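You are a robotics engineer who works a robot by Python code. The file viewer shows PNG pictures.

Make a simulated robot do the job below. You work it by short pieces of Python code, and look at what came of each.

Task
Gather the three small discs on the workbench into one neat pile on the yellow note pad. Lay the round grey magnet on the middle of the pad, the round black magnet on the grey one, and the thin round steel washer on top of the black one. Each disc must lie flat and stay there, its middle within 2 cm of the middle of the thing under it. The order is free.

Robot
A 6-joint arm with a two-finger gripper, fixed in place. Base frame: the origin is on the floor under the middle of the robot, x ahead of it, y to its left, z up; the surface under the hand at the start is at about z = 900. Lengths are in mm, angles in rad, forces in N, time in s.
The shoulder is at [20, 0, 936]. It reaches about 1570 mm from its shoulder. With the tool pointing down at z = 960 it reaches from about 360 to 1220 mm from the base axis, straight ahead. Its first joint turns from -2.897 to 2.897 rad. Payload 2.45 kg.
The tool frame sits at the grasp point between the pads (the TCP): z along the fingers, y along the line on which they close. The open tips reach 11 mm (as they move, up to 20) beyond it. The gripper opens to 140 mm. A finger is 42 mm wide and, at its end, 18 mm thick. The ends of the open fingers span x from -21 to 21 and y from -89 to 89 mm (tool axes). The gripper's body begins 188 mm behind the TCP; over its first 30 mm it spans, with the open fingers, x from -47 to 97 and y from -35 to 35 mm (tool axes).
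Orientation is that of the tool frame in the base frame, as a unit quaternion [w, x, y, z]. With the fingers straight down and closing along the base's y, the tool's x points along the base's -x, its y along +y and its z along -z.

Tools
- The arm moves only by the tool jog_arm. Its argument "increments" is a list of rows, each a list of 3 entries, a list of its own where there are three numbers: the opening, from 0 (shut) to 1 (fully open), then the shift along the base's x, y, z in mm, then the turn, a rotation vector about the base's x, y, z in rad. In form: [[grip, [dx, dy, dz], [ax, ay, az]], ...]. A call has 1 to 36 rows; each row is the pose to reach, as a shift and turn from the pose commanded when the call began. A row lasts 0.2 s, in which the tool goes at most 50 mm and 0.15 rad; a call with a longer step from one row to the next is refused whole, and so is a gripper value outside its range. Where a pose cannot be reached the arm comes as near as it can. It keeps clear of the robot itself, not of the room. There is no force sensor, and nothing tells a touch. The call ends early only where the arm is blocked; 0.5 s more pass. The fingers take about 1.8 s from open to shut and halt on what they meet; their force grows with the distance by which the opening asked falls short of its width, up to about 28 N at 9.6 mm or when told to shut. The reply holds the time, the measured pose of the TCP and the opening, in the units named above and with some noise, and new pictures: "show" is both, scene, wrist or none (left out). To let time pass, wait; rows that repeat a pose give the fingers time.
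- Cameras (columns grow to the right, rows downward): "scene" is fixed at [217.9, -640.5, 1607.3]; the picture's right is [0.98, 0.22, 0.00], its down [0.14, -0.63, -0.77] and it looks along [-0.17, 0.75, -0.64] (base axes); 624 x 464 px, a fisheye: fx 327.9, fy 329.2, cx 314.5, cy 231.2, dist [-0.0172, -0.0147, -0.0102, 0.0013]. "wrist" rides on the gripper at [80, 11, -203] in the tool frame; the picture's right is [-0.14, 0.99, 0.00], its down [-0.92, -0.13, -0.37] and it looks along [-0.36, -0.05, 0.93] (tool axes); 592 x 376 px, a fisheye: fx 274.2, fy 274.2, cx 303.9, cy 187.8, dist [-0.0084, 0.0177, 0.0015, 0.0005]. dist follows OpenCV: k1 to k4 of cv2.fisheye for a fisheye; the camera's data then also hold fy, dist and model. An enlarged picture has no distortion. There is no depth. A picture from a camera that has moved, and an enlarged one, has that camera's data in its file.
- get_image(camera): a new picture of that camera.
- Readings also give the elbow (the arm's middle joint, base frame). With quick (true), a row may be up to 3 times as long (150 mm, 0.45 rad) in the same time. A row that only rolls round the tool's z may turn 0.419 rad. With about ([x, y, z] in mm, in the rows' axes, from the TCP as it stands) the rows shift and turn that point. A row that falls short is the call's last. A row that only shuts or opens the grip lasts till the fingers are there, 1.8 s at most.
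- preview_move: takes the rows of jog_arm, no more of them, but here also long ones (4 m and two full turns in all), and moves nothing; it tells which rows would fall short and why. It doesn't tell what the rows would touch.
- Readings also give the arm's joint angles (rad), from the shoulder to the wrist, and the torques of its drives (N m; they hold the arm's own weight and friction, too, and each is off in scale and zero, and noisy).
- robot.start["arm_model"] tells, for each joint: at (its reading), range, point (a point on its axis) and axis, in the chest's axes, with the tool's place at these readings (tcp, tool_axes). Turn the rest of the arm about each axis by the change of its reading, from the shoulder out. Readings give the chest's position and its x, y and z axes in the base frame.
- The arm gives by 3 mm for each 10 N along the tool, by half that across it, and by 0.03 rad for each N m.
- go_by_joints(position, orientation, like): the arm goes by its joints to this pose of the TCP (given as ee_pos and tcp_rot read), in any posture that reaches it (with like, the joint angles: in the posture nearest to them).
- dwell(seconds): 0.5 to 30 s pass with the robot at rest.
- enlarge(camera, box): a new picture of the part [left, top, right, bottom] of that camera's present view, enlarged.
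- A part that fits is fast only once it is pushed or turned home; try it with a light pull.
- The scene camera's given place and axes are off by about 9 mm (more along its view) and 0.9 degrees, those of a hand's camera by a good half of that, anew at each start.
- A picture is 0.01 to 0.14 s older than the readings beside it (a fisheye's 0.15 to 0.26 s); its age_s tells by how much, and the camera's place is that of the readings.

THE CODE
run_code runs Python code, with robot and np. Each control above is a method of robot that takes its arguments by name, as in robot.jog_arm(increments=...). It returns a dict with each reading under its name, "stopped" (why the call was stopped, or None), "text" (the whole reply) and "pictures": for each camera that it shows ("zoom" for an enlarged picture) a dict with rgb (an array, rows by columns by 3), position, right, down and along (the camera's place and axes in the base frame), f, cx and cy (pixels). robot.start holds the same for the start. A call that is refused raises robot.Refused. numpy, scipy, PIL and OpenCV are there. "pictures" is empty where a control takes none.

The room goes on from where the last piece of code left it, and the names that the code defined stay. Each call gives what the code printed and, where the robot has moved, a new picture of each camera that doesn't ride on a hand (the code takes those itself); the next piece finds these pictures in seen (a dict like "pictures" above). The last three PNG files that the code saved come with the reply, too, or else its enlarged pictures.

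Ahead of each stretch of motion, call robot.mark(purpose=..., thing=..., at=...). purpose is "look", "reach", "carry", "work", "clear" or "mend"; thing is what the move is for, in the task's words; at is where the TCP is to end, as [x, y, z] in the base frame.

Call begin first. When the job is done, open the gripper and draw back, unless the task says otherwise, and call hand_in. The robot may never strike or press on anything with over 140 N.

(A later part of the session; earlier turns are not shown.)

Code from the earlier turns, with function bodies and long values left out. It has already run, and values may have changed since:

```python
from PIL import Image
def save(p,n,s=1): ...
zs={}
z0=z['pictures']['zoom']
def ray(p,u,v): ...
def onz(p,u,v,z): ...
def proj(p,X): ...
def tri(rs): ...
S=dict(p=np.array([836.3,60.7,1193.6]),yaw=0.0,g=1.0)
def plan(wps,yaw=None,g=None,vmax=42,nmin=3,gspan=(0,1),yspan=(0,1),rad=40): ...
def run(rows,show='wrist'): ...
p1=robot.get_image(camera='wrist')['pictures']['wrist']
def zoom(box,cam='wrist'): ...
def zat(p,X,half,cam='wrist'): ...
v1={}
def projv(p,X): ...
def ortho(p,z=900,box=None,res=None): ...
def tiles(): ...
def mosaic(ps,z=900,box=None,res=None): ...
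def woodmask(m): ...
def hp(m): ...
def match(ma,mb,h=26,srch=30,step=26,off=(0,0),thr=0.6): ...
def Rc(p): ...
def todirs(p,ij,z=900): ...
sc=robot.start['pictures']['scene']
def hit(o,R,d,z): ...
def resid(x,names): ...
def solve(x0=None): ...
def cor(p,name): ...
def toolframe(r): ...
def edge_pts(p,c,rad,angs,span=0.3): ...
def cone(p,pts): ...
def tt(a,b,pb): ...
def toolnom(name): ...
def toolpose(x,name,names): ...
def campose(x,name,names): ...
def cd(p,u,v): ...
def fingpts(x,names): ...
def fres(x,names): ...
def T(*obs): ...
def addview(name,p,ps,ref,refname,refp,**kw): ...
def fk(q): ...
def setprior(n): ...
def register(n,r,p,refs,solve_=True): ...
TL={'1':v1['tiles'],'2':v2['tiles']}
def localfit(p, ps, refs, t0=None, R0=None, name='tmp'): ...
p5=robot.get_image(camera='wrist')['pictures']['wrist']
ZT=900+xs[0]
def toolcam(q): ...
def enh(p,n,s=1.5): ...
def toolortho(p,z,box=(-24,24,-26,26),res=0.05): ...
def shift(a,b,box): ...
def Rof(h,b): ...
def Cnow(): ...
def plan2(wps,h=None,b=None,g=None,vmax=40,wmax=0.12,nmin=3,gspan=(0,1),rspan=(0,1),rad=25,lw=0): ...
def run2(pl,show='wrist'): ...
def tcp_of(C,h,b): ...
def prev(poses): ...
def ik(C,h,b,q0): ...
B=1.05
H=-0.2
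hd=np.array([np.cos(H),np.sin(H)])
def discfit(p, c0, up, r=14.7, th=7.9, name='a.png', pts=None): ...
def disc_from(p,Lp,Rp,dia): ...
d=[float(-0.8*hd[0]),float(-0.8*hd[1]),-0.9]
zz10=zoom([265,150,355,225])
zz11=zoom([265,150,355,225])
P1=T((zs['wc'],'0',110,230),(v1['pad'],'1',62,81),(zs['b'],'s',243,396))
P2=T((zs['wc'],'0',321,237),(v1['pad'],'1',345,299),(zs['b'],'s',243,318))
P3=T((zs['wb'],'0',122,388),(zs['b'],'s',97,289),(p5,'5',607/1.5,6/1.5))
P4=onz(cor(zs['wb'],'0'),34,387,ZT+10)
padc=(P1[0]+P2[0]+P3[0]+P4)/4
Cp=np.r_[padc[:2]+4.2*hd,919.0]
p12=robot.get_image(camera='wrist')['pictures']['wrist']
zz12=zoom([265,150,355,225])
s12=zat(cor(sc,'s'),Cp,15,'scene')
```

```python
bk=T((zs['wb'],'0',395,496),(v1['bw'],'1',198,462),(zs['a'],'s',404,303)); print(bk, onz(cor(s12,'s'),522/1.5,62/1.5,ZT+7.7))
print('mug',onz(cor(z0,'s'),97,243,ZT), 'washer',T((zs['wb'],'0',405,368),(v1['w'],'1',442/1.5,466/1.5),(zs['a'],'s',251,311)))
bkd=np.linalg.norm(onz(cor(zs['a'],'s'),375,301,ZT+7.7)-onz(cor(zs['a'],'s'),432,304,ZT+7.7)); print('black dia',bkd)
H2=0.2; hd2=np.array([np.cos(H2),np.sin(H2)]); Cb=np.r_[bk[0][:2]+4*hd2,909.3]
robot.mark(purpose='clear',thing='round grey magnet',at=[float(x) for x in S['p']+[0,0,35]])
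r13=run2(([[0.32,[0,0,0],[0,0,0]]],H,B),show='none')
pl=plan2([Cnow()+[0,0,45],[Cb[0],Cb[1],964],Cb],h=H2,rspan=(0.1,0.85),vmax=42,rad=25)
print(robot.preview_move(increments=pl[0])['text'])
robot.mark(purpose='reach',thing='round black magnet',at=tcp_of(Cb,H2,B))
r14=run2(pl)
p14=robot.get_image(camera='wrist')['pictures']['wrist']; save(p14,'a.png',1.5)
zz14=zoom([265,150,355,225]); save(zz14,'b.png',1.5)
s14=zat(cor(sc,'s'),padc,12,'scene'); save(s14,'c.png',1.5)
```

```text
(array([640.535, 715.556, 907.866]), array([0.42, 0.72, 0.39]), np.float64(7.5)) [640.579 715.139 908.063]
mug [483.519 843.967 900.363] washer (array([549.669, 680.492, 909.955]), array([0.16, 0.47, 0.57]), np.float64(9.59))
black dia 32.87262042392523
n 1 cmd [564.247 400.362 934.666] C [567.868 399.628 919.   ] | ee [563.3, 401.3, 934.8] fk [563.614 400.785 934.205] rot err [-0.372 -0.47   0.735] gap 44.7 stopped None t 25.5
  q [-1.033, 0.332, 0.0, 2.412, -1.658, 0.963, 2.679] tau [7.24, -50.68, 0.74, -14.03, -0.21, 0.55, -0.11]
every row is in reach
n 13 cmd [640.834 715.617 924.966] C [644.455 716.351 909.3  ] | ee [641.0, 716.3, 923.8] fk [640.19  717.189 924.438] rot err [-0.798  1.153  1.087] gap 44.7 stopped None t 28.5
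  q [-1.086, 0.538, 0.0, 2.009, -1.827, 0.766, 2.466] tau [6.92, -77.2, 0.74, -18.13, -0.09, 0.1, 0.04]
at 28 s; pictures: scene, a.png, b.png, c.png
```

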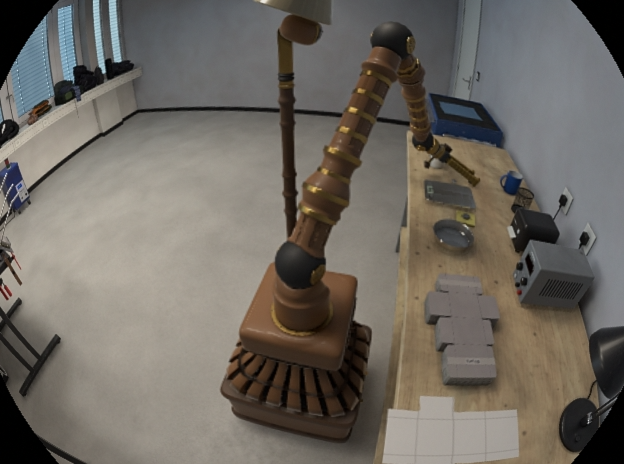

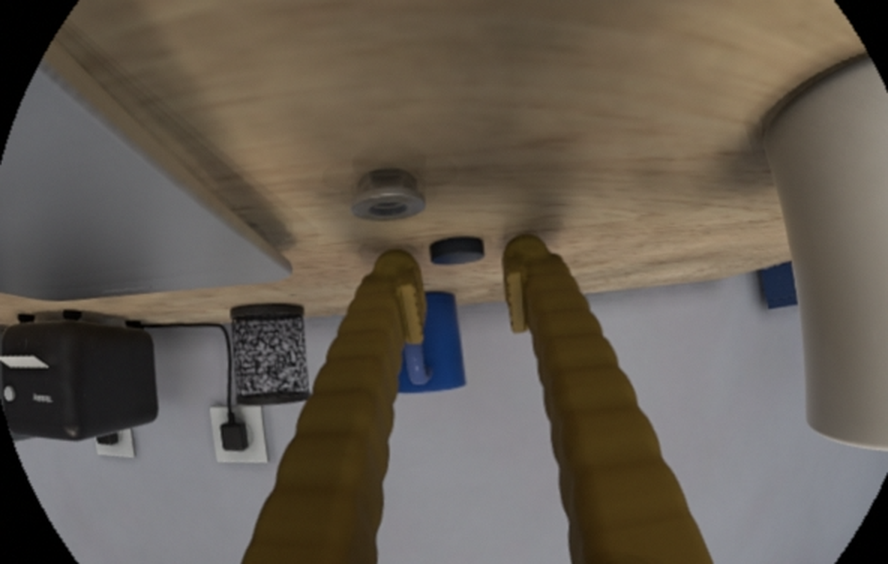

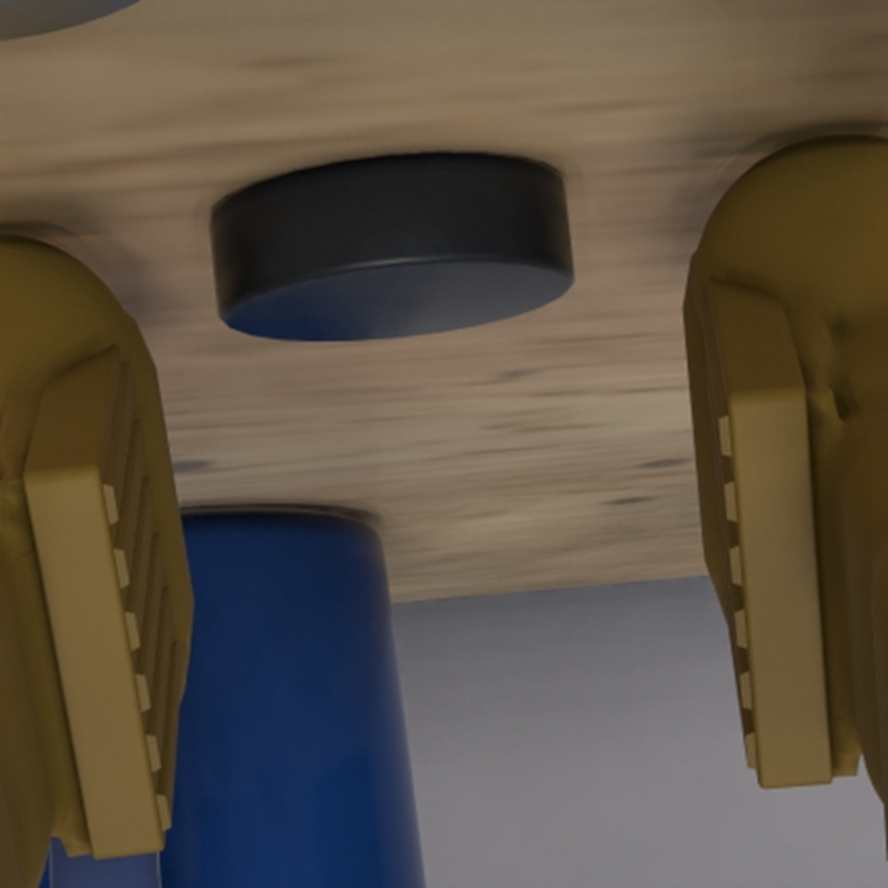

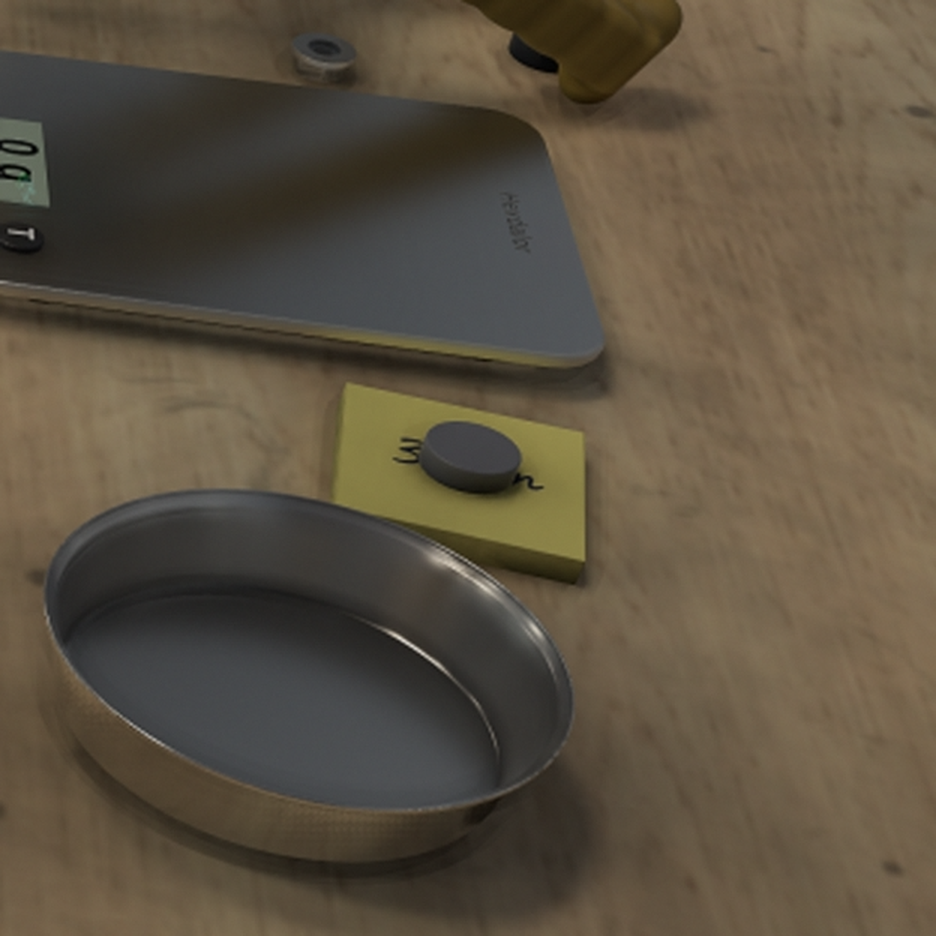

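```python
zw14=zoom([228,105,290,155]); save(zw14,'a.png',1.5); print(zw14['f'],zw14['cx'],zw14['cy'])
gpos=onz(cor(s14,'s'),471/1.5,449/1.5,ZT+17.9); print('grey on pad',gpos,gpos-padc)
lat=np.array([-hd2[1],hd2[0]])
d=[float(x) for x in np.r_[-0.8*hd2-0.8*lat,-1.2]]
robot.mark(purpose='reach',thing='round black magnet',at=[float(x) for x in S['p']+d])
r15=run2(([[0.28,d,[0,0,0]],[0.172,d,[0,0,0]],[0.172,d,[0,0,0]]],H2,B))
zz15=zoom([265,150,355,225]); save(zz15,'b.png',1.5)
if r15['finger_gap']>27.8:
    robot.mark(purpose='carry',thing='round black magnet',at=tcp_of(Cp+[0,0,8],H,B))
    r16=run2(plan2([Cnow()+[0,0,22]],vmax=9))
    zz16=zoom([265,150,355,225]); save(zz16,'c.png',1.5)
```

```text
2208.4 676.2 782.3
grey on pad [564.108 400.66  918.263] [0.356 0.197 8.127]
n 3 cmd [640.209 714.674 923.766] C [643.83  715.408 908.1  ] | ee [639.6, 714.5, 924.7] fk [639.444 716.015 924.953] rot err [0.925 1.325 2.085] gap 28.8 stopped None t 29.7
  q [-1.086, 0.536, 0.0, 2.012, -1.829, 0.766, 2.47] tau [8.6, -70.17, 0.76, -15.78, 0.54, -0.45, 0.0]
n 4 cmd [640.209 714.674 945.766] C [643.83  715.408 930.1  ] | ee [640.2, 714.9, 944.7] fk [640.443 714.564 946.282] rot err [0.651 4.044 2.011] gap 28.8 stopped None t 30.9
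  q [-1.084, 0.511, 0.0, 2.004, -1.796, 0.757, 2.423] tau [6.87, -73.92, 0.62, -20.81, -0.31, 0.42, -0.05]
at 31 s; pictures: scene, a.png, b.png, c.png
```

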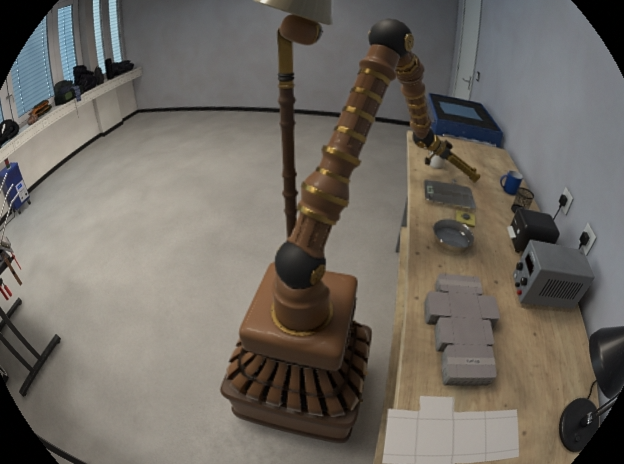

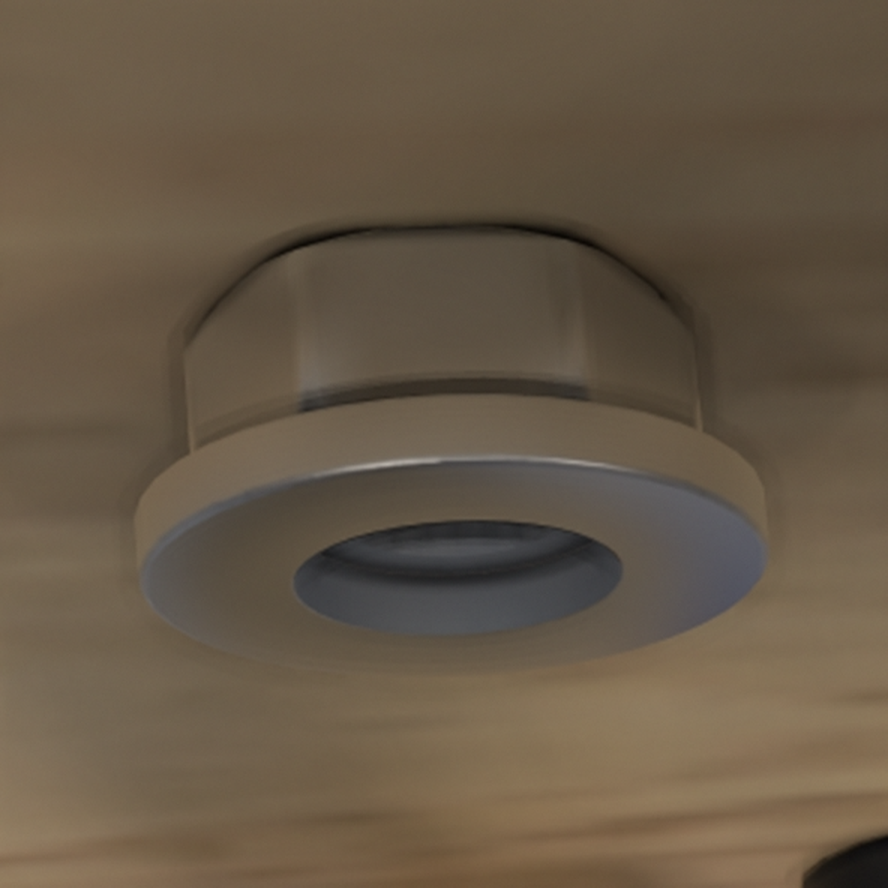

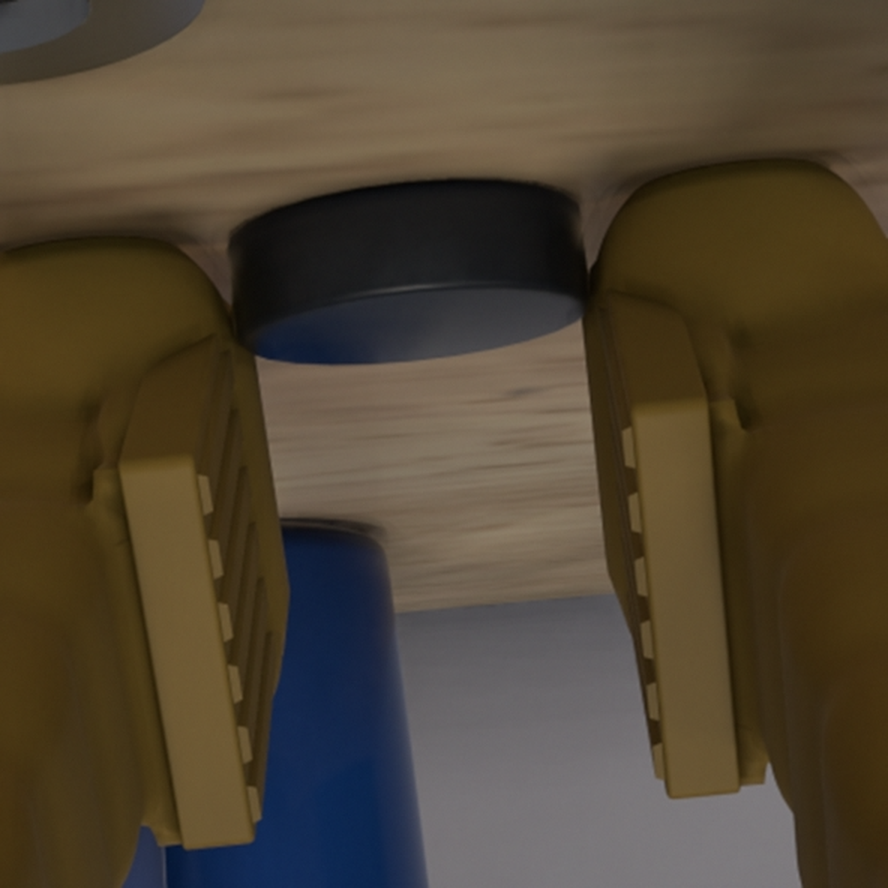

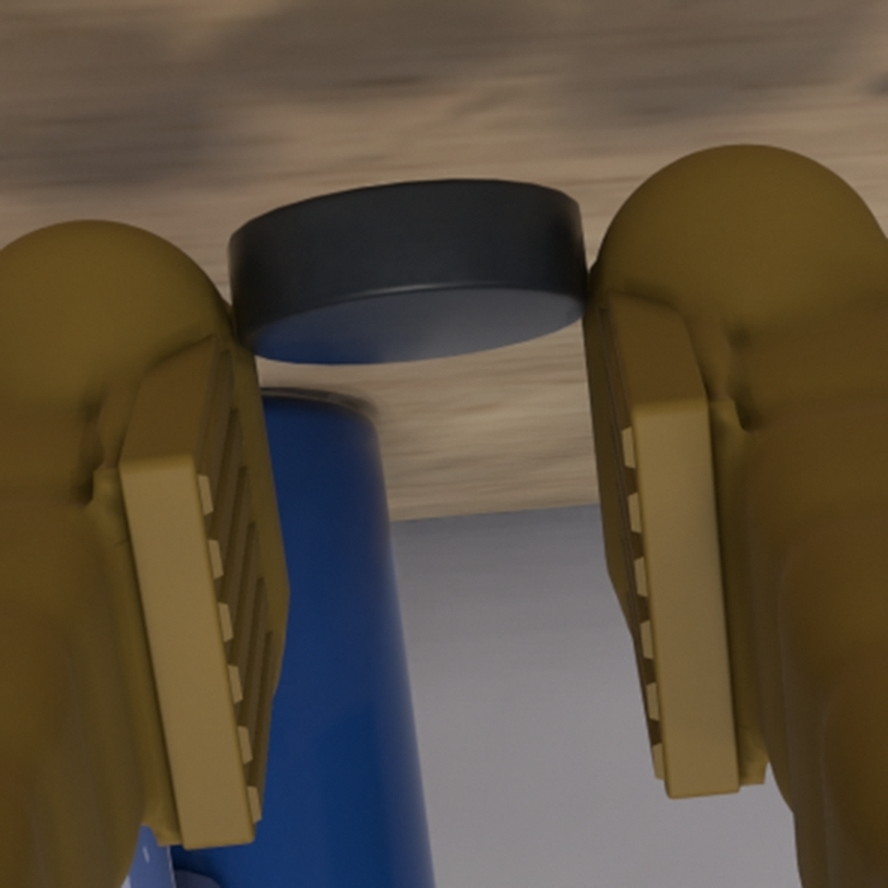

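```python
Cp2=Cp+[0,0,8.0]
pl=plan2([[Cnow()[0],Cnow()[1]-8,960],[Cp2[0],Cp2[1],960],Cp2],h=H,rspan=(0.08,0.85),vmax=36,rad=22)
robot.mark(purpose='carry',thing='round black magnet',at=tcp_of(Cp2,H,B))
r17=run2(pl)
p17=robot.get_image(camera='wrist')['pictures']['wrist']; save(p17,'a.png',1.5)
zz17=zoom([265,135,355,210]); save(zz17,'b.png',1.5)
s17=zat(cor(sc,'s'),padc,12,'scene'); save(s17,'c.png',1.5)
```

```text
n 14 cmd [564.247 400.362 942.666] C [567.868 399.628 927.   ] | ee [564.0, 400.0, 943.3] fk [563.003 399.544 943.521] rot err [-2.92   1.526  1.36 ] gap 28.8 stopped None t 34.1
  q [-1.033, 0.316, 0.0, 2.409, -1.644, 0.962, 2.655] tau [7.45, -45.22, 0.79, -12.73, 0.25, -1.11, -0.02]
at 34 s; pictures: scene, a.png, b.png, c.png
```

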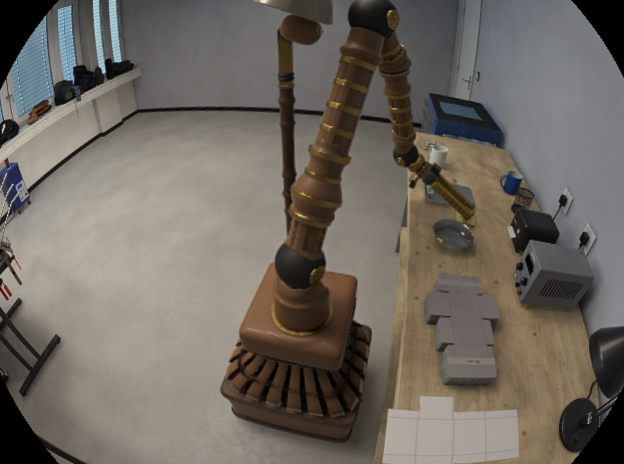

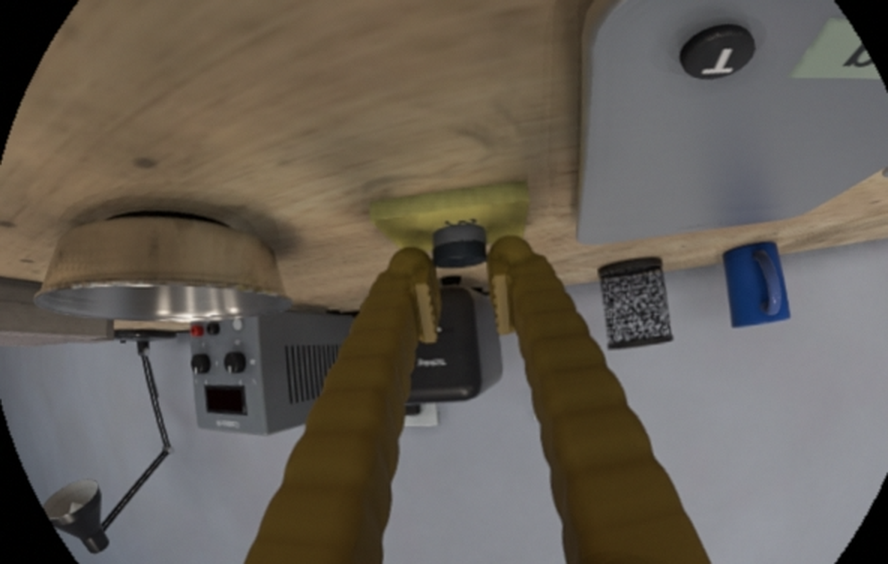

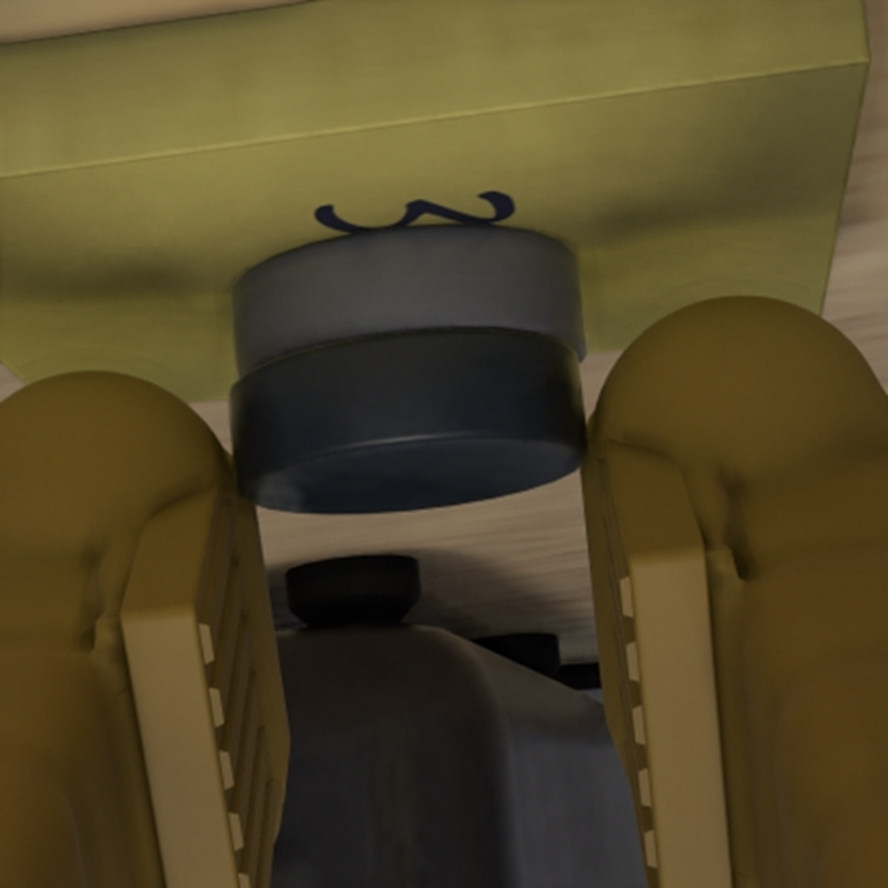

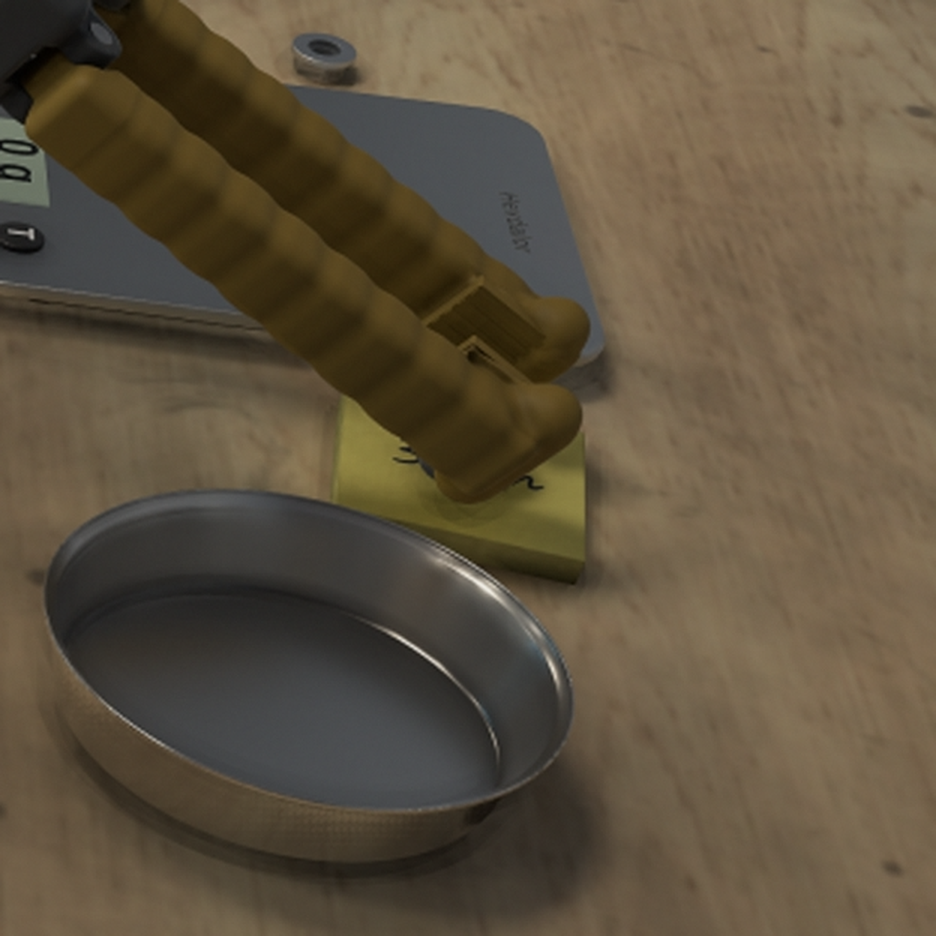

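```python
def worldcam(p,t,R):
    q=toolcam(p); q=dict(q); 
    q.update(position=t+R@q['position'],right=R@q['right'],down=R@q['down'],along=R@q['along']); return q
t14=np.array([640.834,715.617,924.966]); R14=Rof(H2,B)
wc=worldcam(zw14,t14,R14); bc=worldcam(zz14,t14,R14)
W=T((zs['wb'],'0',405,368),(v1['w'],'1',442/1.5,466/1.5),(zs['a'],'s',251,311))[0]
def atdepth(q,u,v,X,hd_):
    o,d=ray(q,u,v); f=np.r_[hd_,0]; return o+d*((X-o)@f)/(d@f)
wt=atdepth(wc,455/1.5,566/1.5,W,hd2); bt=atdepth(bc,396/1.5,298/1.5,bk[0],hd2)
print('washer top',wt,'black top',bt,'washer dia',np.linalg.norm(atdepth(wc,137/1.5,580/1.5,W,hd2)-atdepth(wc,768/1.5,548/1.5,W,hd2)),'black dia',np.linalg.norm(atdepth(bc,218/1.5,320/1.5,bk[0],hd2)-atdepth(bc,575/1.5,277/1.5,bk[0],hd2)))
print('nut foot',onz(wc,442/1.5,228/1.5,bt[2]-7.9))
for z in (915,919): print('scale edge',onz(cor(v1['bw'],'1'),273,3,z),onz(cor(v1['bw'],'1'),110,262,z),onz(cor(zs['a'],'s'),250,337,z))
Image.fromarray(mosaic([cor(q,'1') for q in [p1]+TL['1']],z=ZT+10,box=(380,700,600,900),res=0.4)).save('a.png')
```

```text
washer top [549.862 679.54  908.625] black top [640.745 714.522 906.937] washer dia 24.630403902169967 black dia 29.927995161183933
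nut foot [540.954 680.117 899.037]
scale edge [510.92  636.485 915.   ] [596.017 636.745 915.   ] [543.57  638.805 915.   ]
scale edge [512.912 634.441 919.   ] [596.975 634.698 919.   ] [541.655 631.424 919.   ]
at 34 s; pictures: a.png
```

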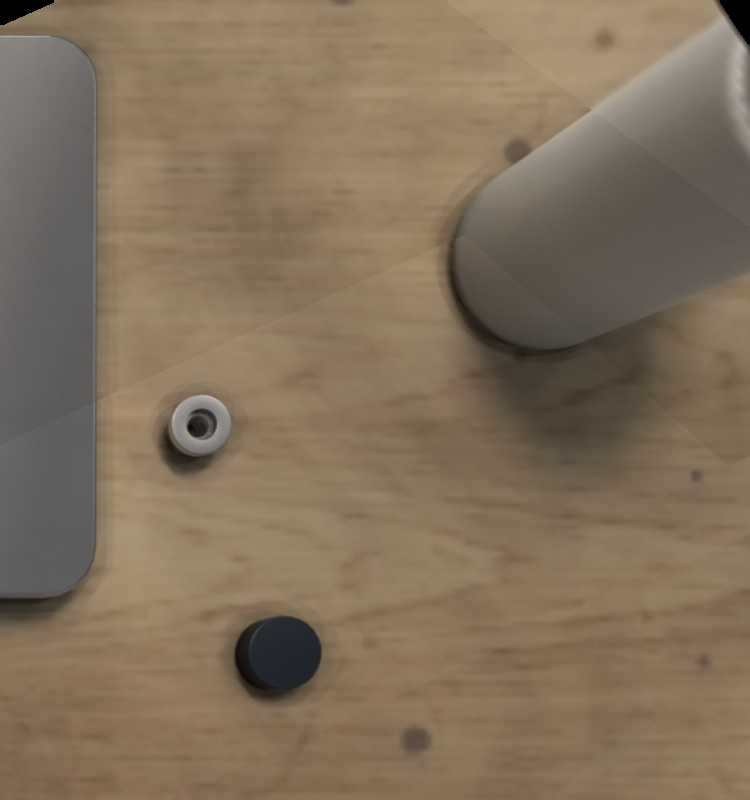

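```python
lat1=np.array([-hd[1],hd[0]])
Cw=np.r_[W[:2]+3.2*hd-0.8*lat1,909.4]
robot.mark(purpose='clear',thing='round black magnet',at=[float(x) for x in S['p']+[0,0,33]])
r18=run2(([[0.29,[0,0,0],[0,0,0]]],H,B),show='none')
pl=plan2([Cnow()+[0,0,38],[Cw[0],Cw[1],965],Cw],g=0.24,gspan=(0.35,0.6),vmax=38,rad=20)
print(robot.preview_move(increments=pl[0])['text'])
robot.mark(purpose='reach',thing='thin round steel washer',at=tcp_of(Cw,H,B))
r19=run2(pl)
p19=robot.get_image(camera='wrist')['pictures']['wrist']; save(p19,'a.png',1.5)
zz19=zoom([265,150,355,225]); save(zz19,'b.png',1.5)
s19=zat(cor(sc,'s'),padc,12,'scene'); save(s19,'c.png',1.5)
```

```text
n 1 cmd [564.247 400.362 942.666] C [567.868 399.628 927.   ] | ee [562.6, 399.9, 941.4] fk [563.436 400.424 942.077] rot err [-2.92   1.526  1.36 ] gap 40.8 stopped None t 35.0
  q [-1.033, 0.319, 0.0, 2.409, -1.648, 0.962, 2.658] tau [7.29, -50.39, 0.81, -14.51, -0.21, 0.46, -0.15]
every row is in reach
n 13 cmd [549.025 679.807 925.066] C [552.646 679.072 909.4  ] | ee [549.9, 680.0, 924.5] fk [548.753 680.71  924.116] rot err [-3.816 -2.871 -5.773] gap 33.3 stopped None t 38.2
  q [-1.236, 0.571, 0.0, 1.943, -1.344, 1.086, 2.419] tau [7.86, -79.16, 0.46, -19.86, -0.43, 0.21, -0.14]
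at 38 s; pictures: scene, a.png, b.png, c.png
```

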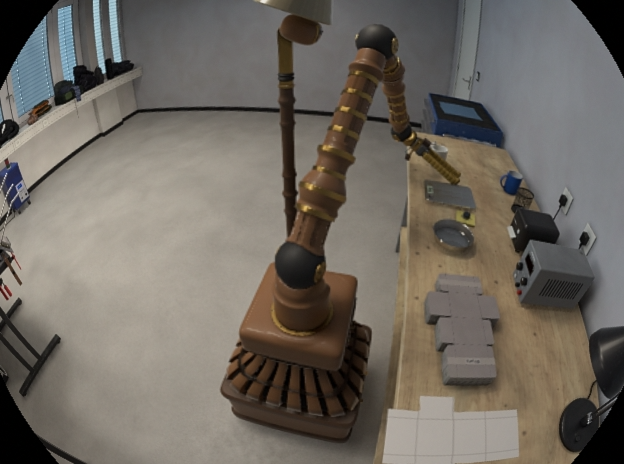

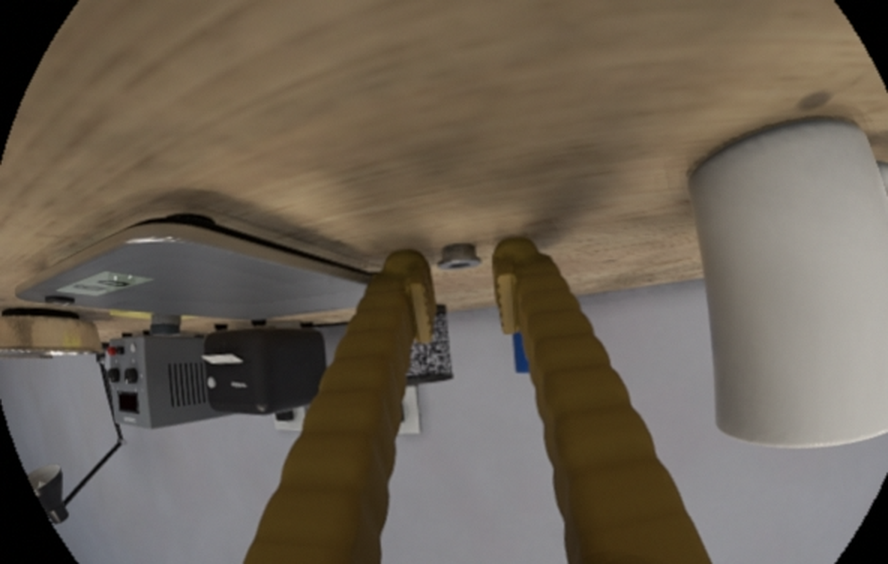

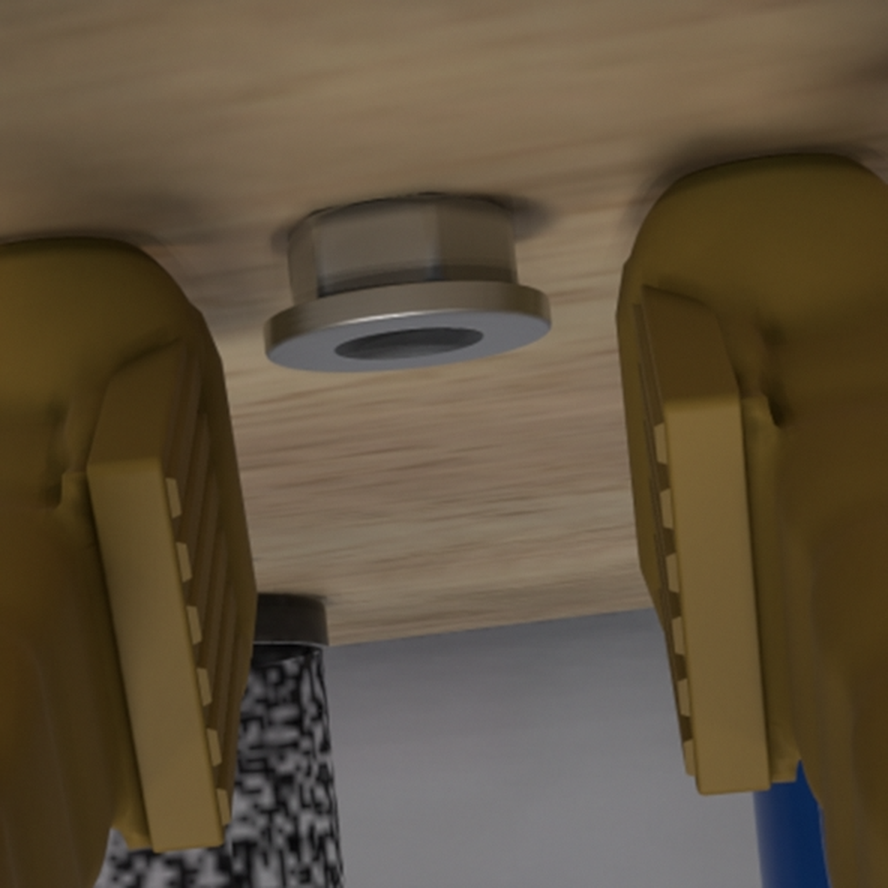

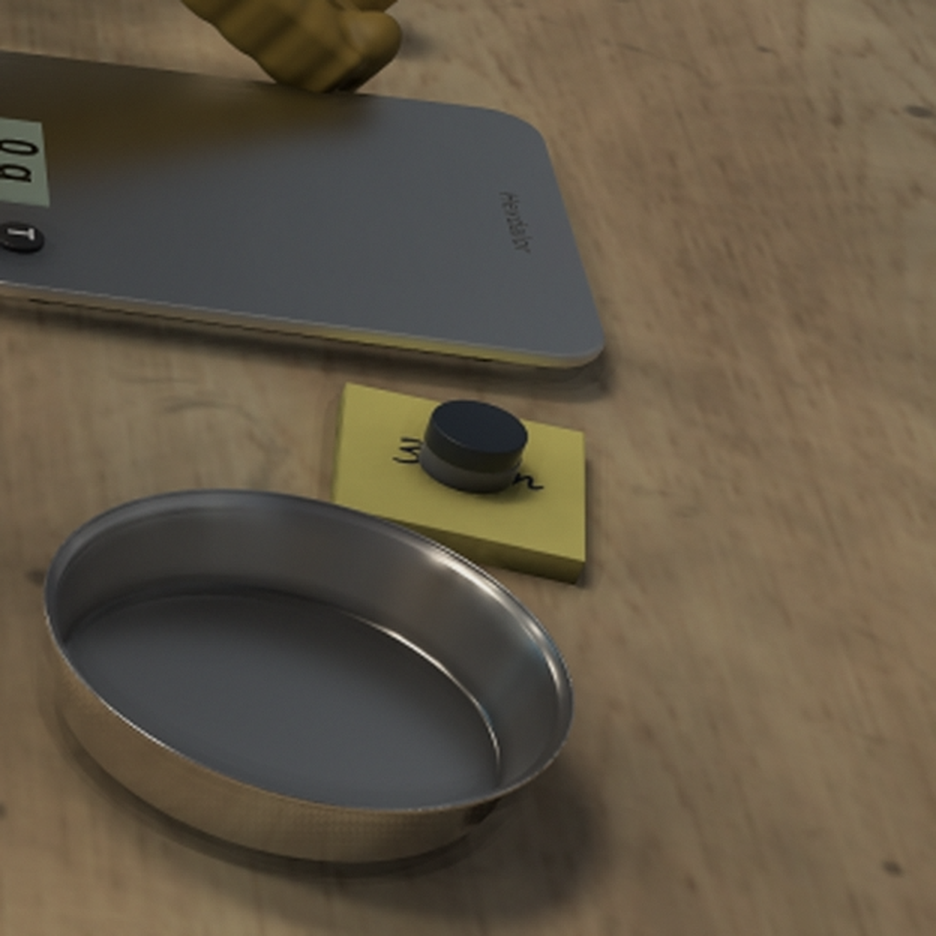

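```python
d=[float(x) for x in np.r_[0.4*hd-0.3*lat1,1.0]]
robot.mark(purpose='reach',thing='thin round steel washer',at=[float(x) for x in S['p']+d])
r20=run2(([[0.21,d,[0,0,0]],[0.138,d,[0,0,0]],[0.138,d,[0,0,0]]],H,B))
zz20=zoom([265,150,355,225]); save(zz20,'b.png',1.5)
if r20['finger_gap']>22:
    robot.mark(purpose='carry',thing='thin round steel washer',at=tcp_of(Cp+[0,0,13],H,B))
    r21=run2(plan2([Cnow()+[0,0,20]],vmax=9))
    zz21=zoom([265,135,355,210]); save(zz21,'c.png',1.5)
```

```text
n 3 cmd [549.357 679.433 926.066] C [552.979 678.699 910.4  ] | ee [550.3, 681.5, 924.4] fk [549.495 680.538 925.732] rot err [ 4.244 -1.941 -3.608] gap 23.1 stopped None t 39.1
  q [-1.234, 0.567, 0.0, 1.944, -1.344, 1.08, 2.424] tau [7.29, -78.39, 0.55, -19.51, -0.5, 0.26, -0.07]
n 4 cmd [549.357 679.433 946.066] C [552.979 678.699 930.4  ] | ee [550.3, 680.9, 945.4] fk [549.283 680.476 945.551] rot err [ 5.065 -1.015 -0.714] gap 23.1 stopped None t 40.2
  q [-1.234, 0.545, 0.0, 1.936, -1.328, 1.086, 2.389] tau [7.26, -75.98, 0.65, -20.26, -0.6, 0.34, -0.1]
at 40 s; pictures: scene, b.png, c.png
```

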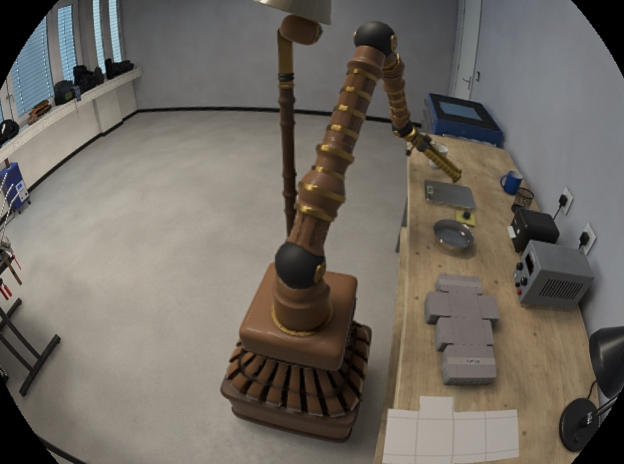

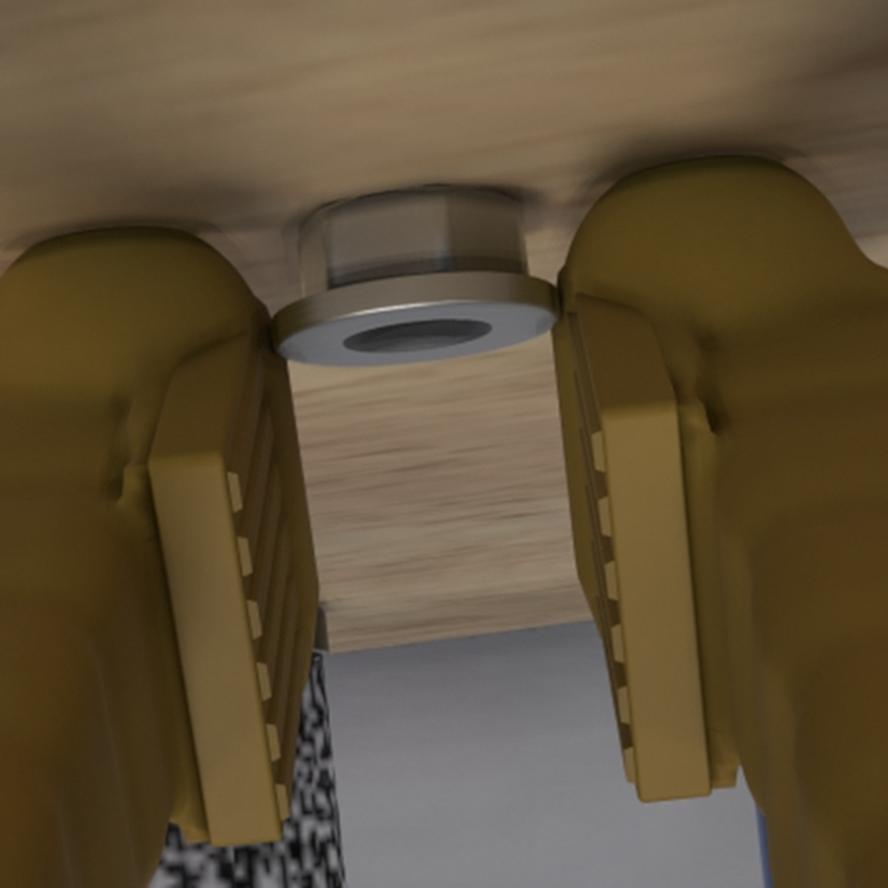

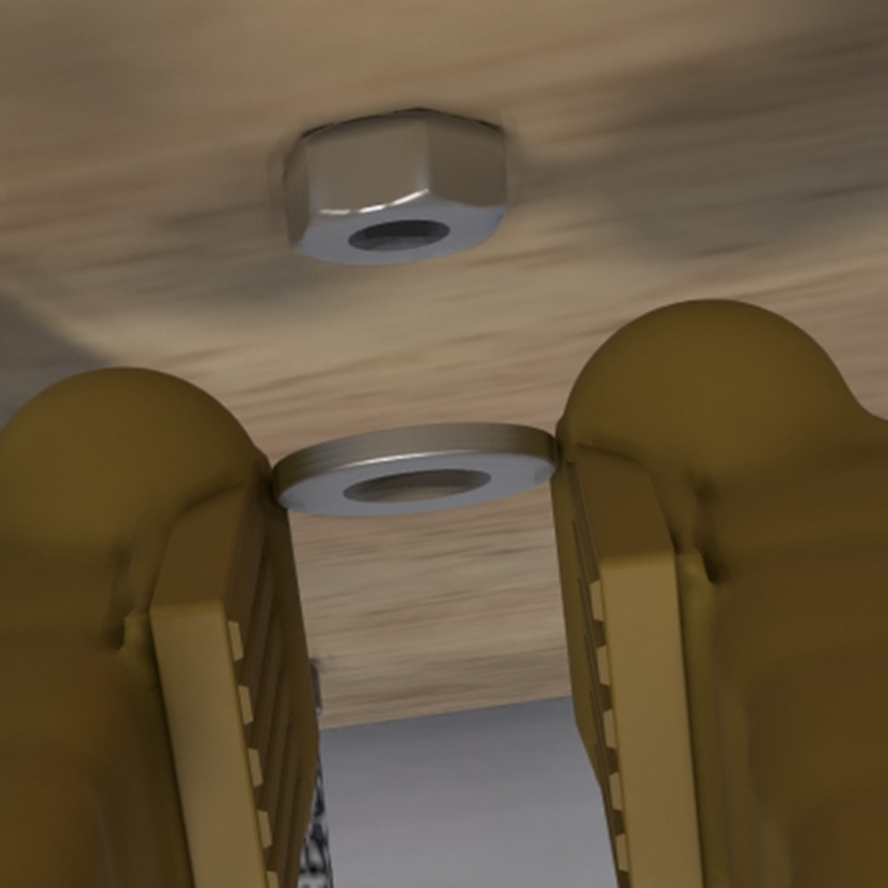

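```python
bpos=onz(cor(s19,'s'),477/1.5,428/1.5,ZT+25.8); print('black on grey',bpos,bpos-gpos)
tgt=(bpos[:2]+gpos[:2])/2
Cp3=np.r_[tgt+4.2*hd-0.3*lat1,933.6]; print(Cp3,Cp)
pl=plan2([[Cnow()[0],Cnow()[1]-5,962],[Cp3[0],Cp3[1],962],Cp3],vmax=32,rad=20)
robot.mark(purpose='carry',thing='thin round steel washer',at=tcp_of(Cp3,H,B))
r22=run2(pl)
zz22=zoom([265,135,355,210]); save(zz22,'b.png',1.5)
s22=zat(cor(sc,'s'),padc,12,'scene'); save(s22,'c.png',1.5)
```

```text
black on grey [563.692 401.591 926.163] [-0.415  0.931  7.9  ]
[567.957 399.997 933.6  ] [567.868 399.628 919.   ]
n 14 cmd [564.335 400.731 949.266] C [567.957 399.997 933.6  ] | ee [566.6, 400.6, 949.3] fk [564.95  400.078 949.135] rot err [-4.535 -7.285 -1.305] gap 23.1 stopped None t 43.4
  q [-1.033, 0.312, 0.0, 2.403, -1.637, 0.969, 2.642] tau [7.84, -45.76, 0.71, -12.79, 0.44, -0.92, -0.04]
at 43 s; pictures: scene, b.png, c.png
```

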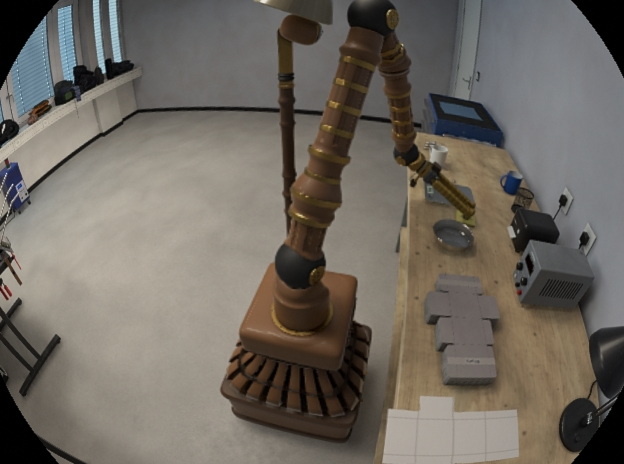

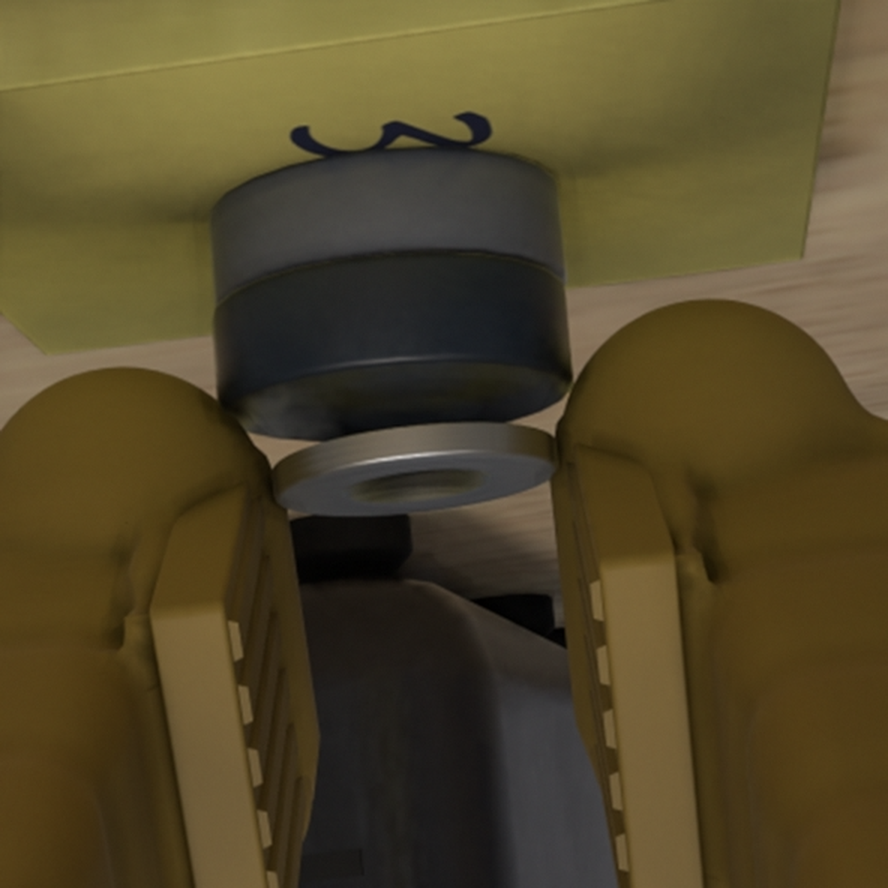

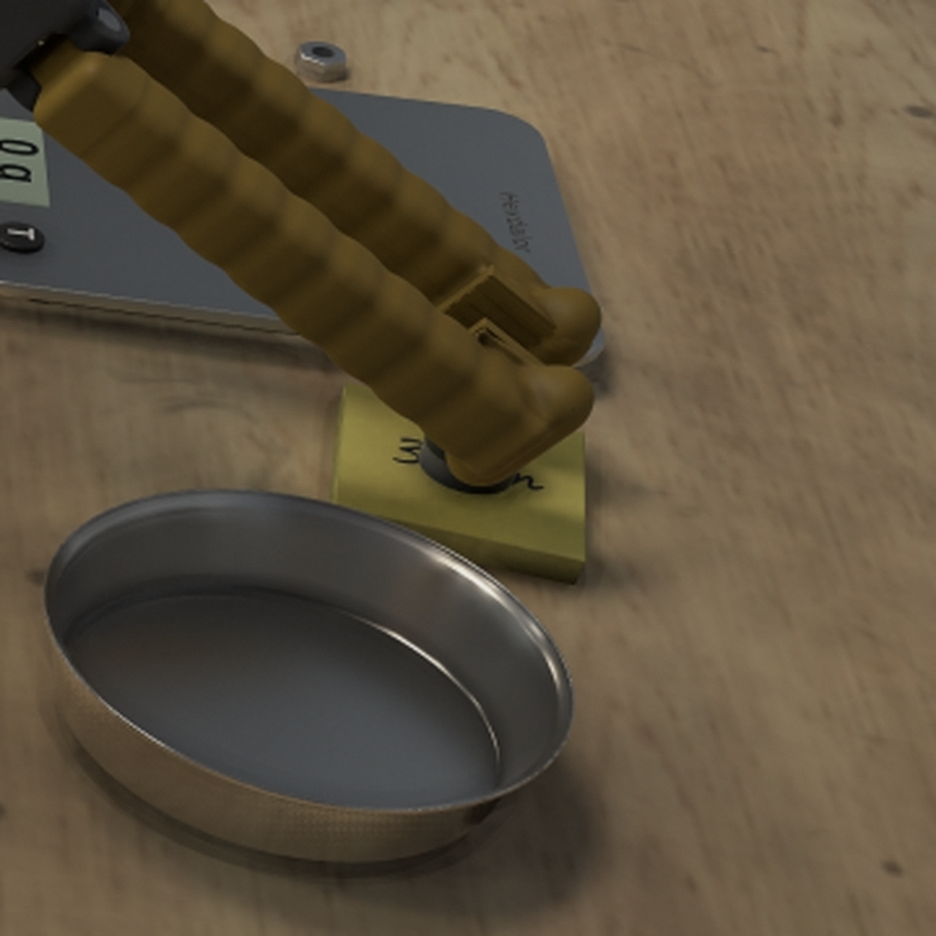

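```python
robot.mark(purpose='clear',thing='thin round steel washer',at=tcp_of([560,402,1050],H,B))
d=[float(x) for x in np.r_[-0.3*lat1,0.8]]
r23=run2(([[0.138,d,[0,0,0]],[0.3,d,[0,0,0]]],H,B),show='none')
zz23=zoom([265,135,355,210]); save(zz23,'a.png',1.5)
pl=plan2([Cnow()+[0,0,50],[560,402,1050]],g=1.0,gspan=(0.3,1),vmax=26)
print(robot.preview_move(increments=pl[0])['text'])
r24=run2(pl)
s24=zat(cor(sc,'s'),padc,12,'scene'); save(s24,'c.png',1.5)
p24=robot.get_image(camera='wrist')['pictures']['wrist']; save(p24,'b.png',1.5)
```

```text
n 2 cmd [564.275 400.437 950.066] C [567.897 399.703 934.4  ] | ee [565.7, 400.7, 949.7] fk [565.193 400.601 950.759] rot err [ 5.065 -1.015 -0.714] gap 42.4 stopped None t 44.5
  q [-1.031, 0.307, 0.0, 2.403, -1.639, 0.962, 2.646] tau [7.22, -49.44, 0.68, -15.09, -0.22, 0.54, -0.05]
would fall short: row 5, 6, 7, 8 (row 5: the arm would meet the robot's body; short by 27.0 mm and 0.0 rad; no clear posture reaches the last pose from here; it does with the tool turned by [-0.122, 0.017, -0.227] rad about the base axes)
n 8 cmd [ 556.378  402.734 1065.666] C [ 560.  402. 1050.] | ee [563.1, 401.7, 1008.1] fk [ 563.561  400.717 1008.807] rot err [ 4.515  0.779 -3.534] gap 87.1 stopped None t 46.0
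  q [-1.033, 0.218, 0.0, 2.365, -1.546, 0.958, 2.491] tau [7.55, -42.73, 0.54, -18.13, -0.52, 0.42, -0.08]
at 46 s; pictures: scene, a.png, c.png, b.png
```

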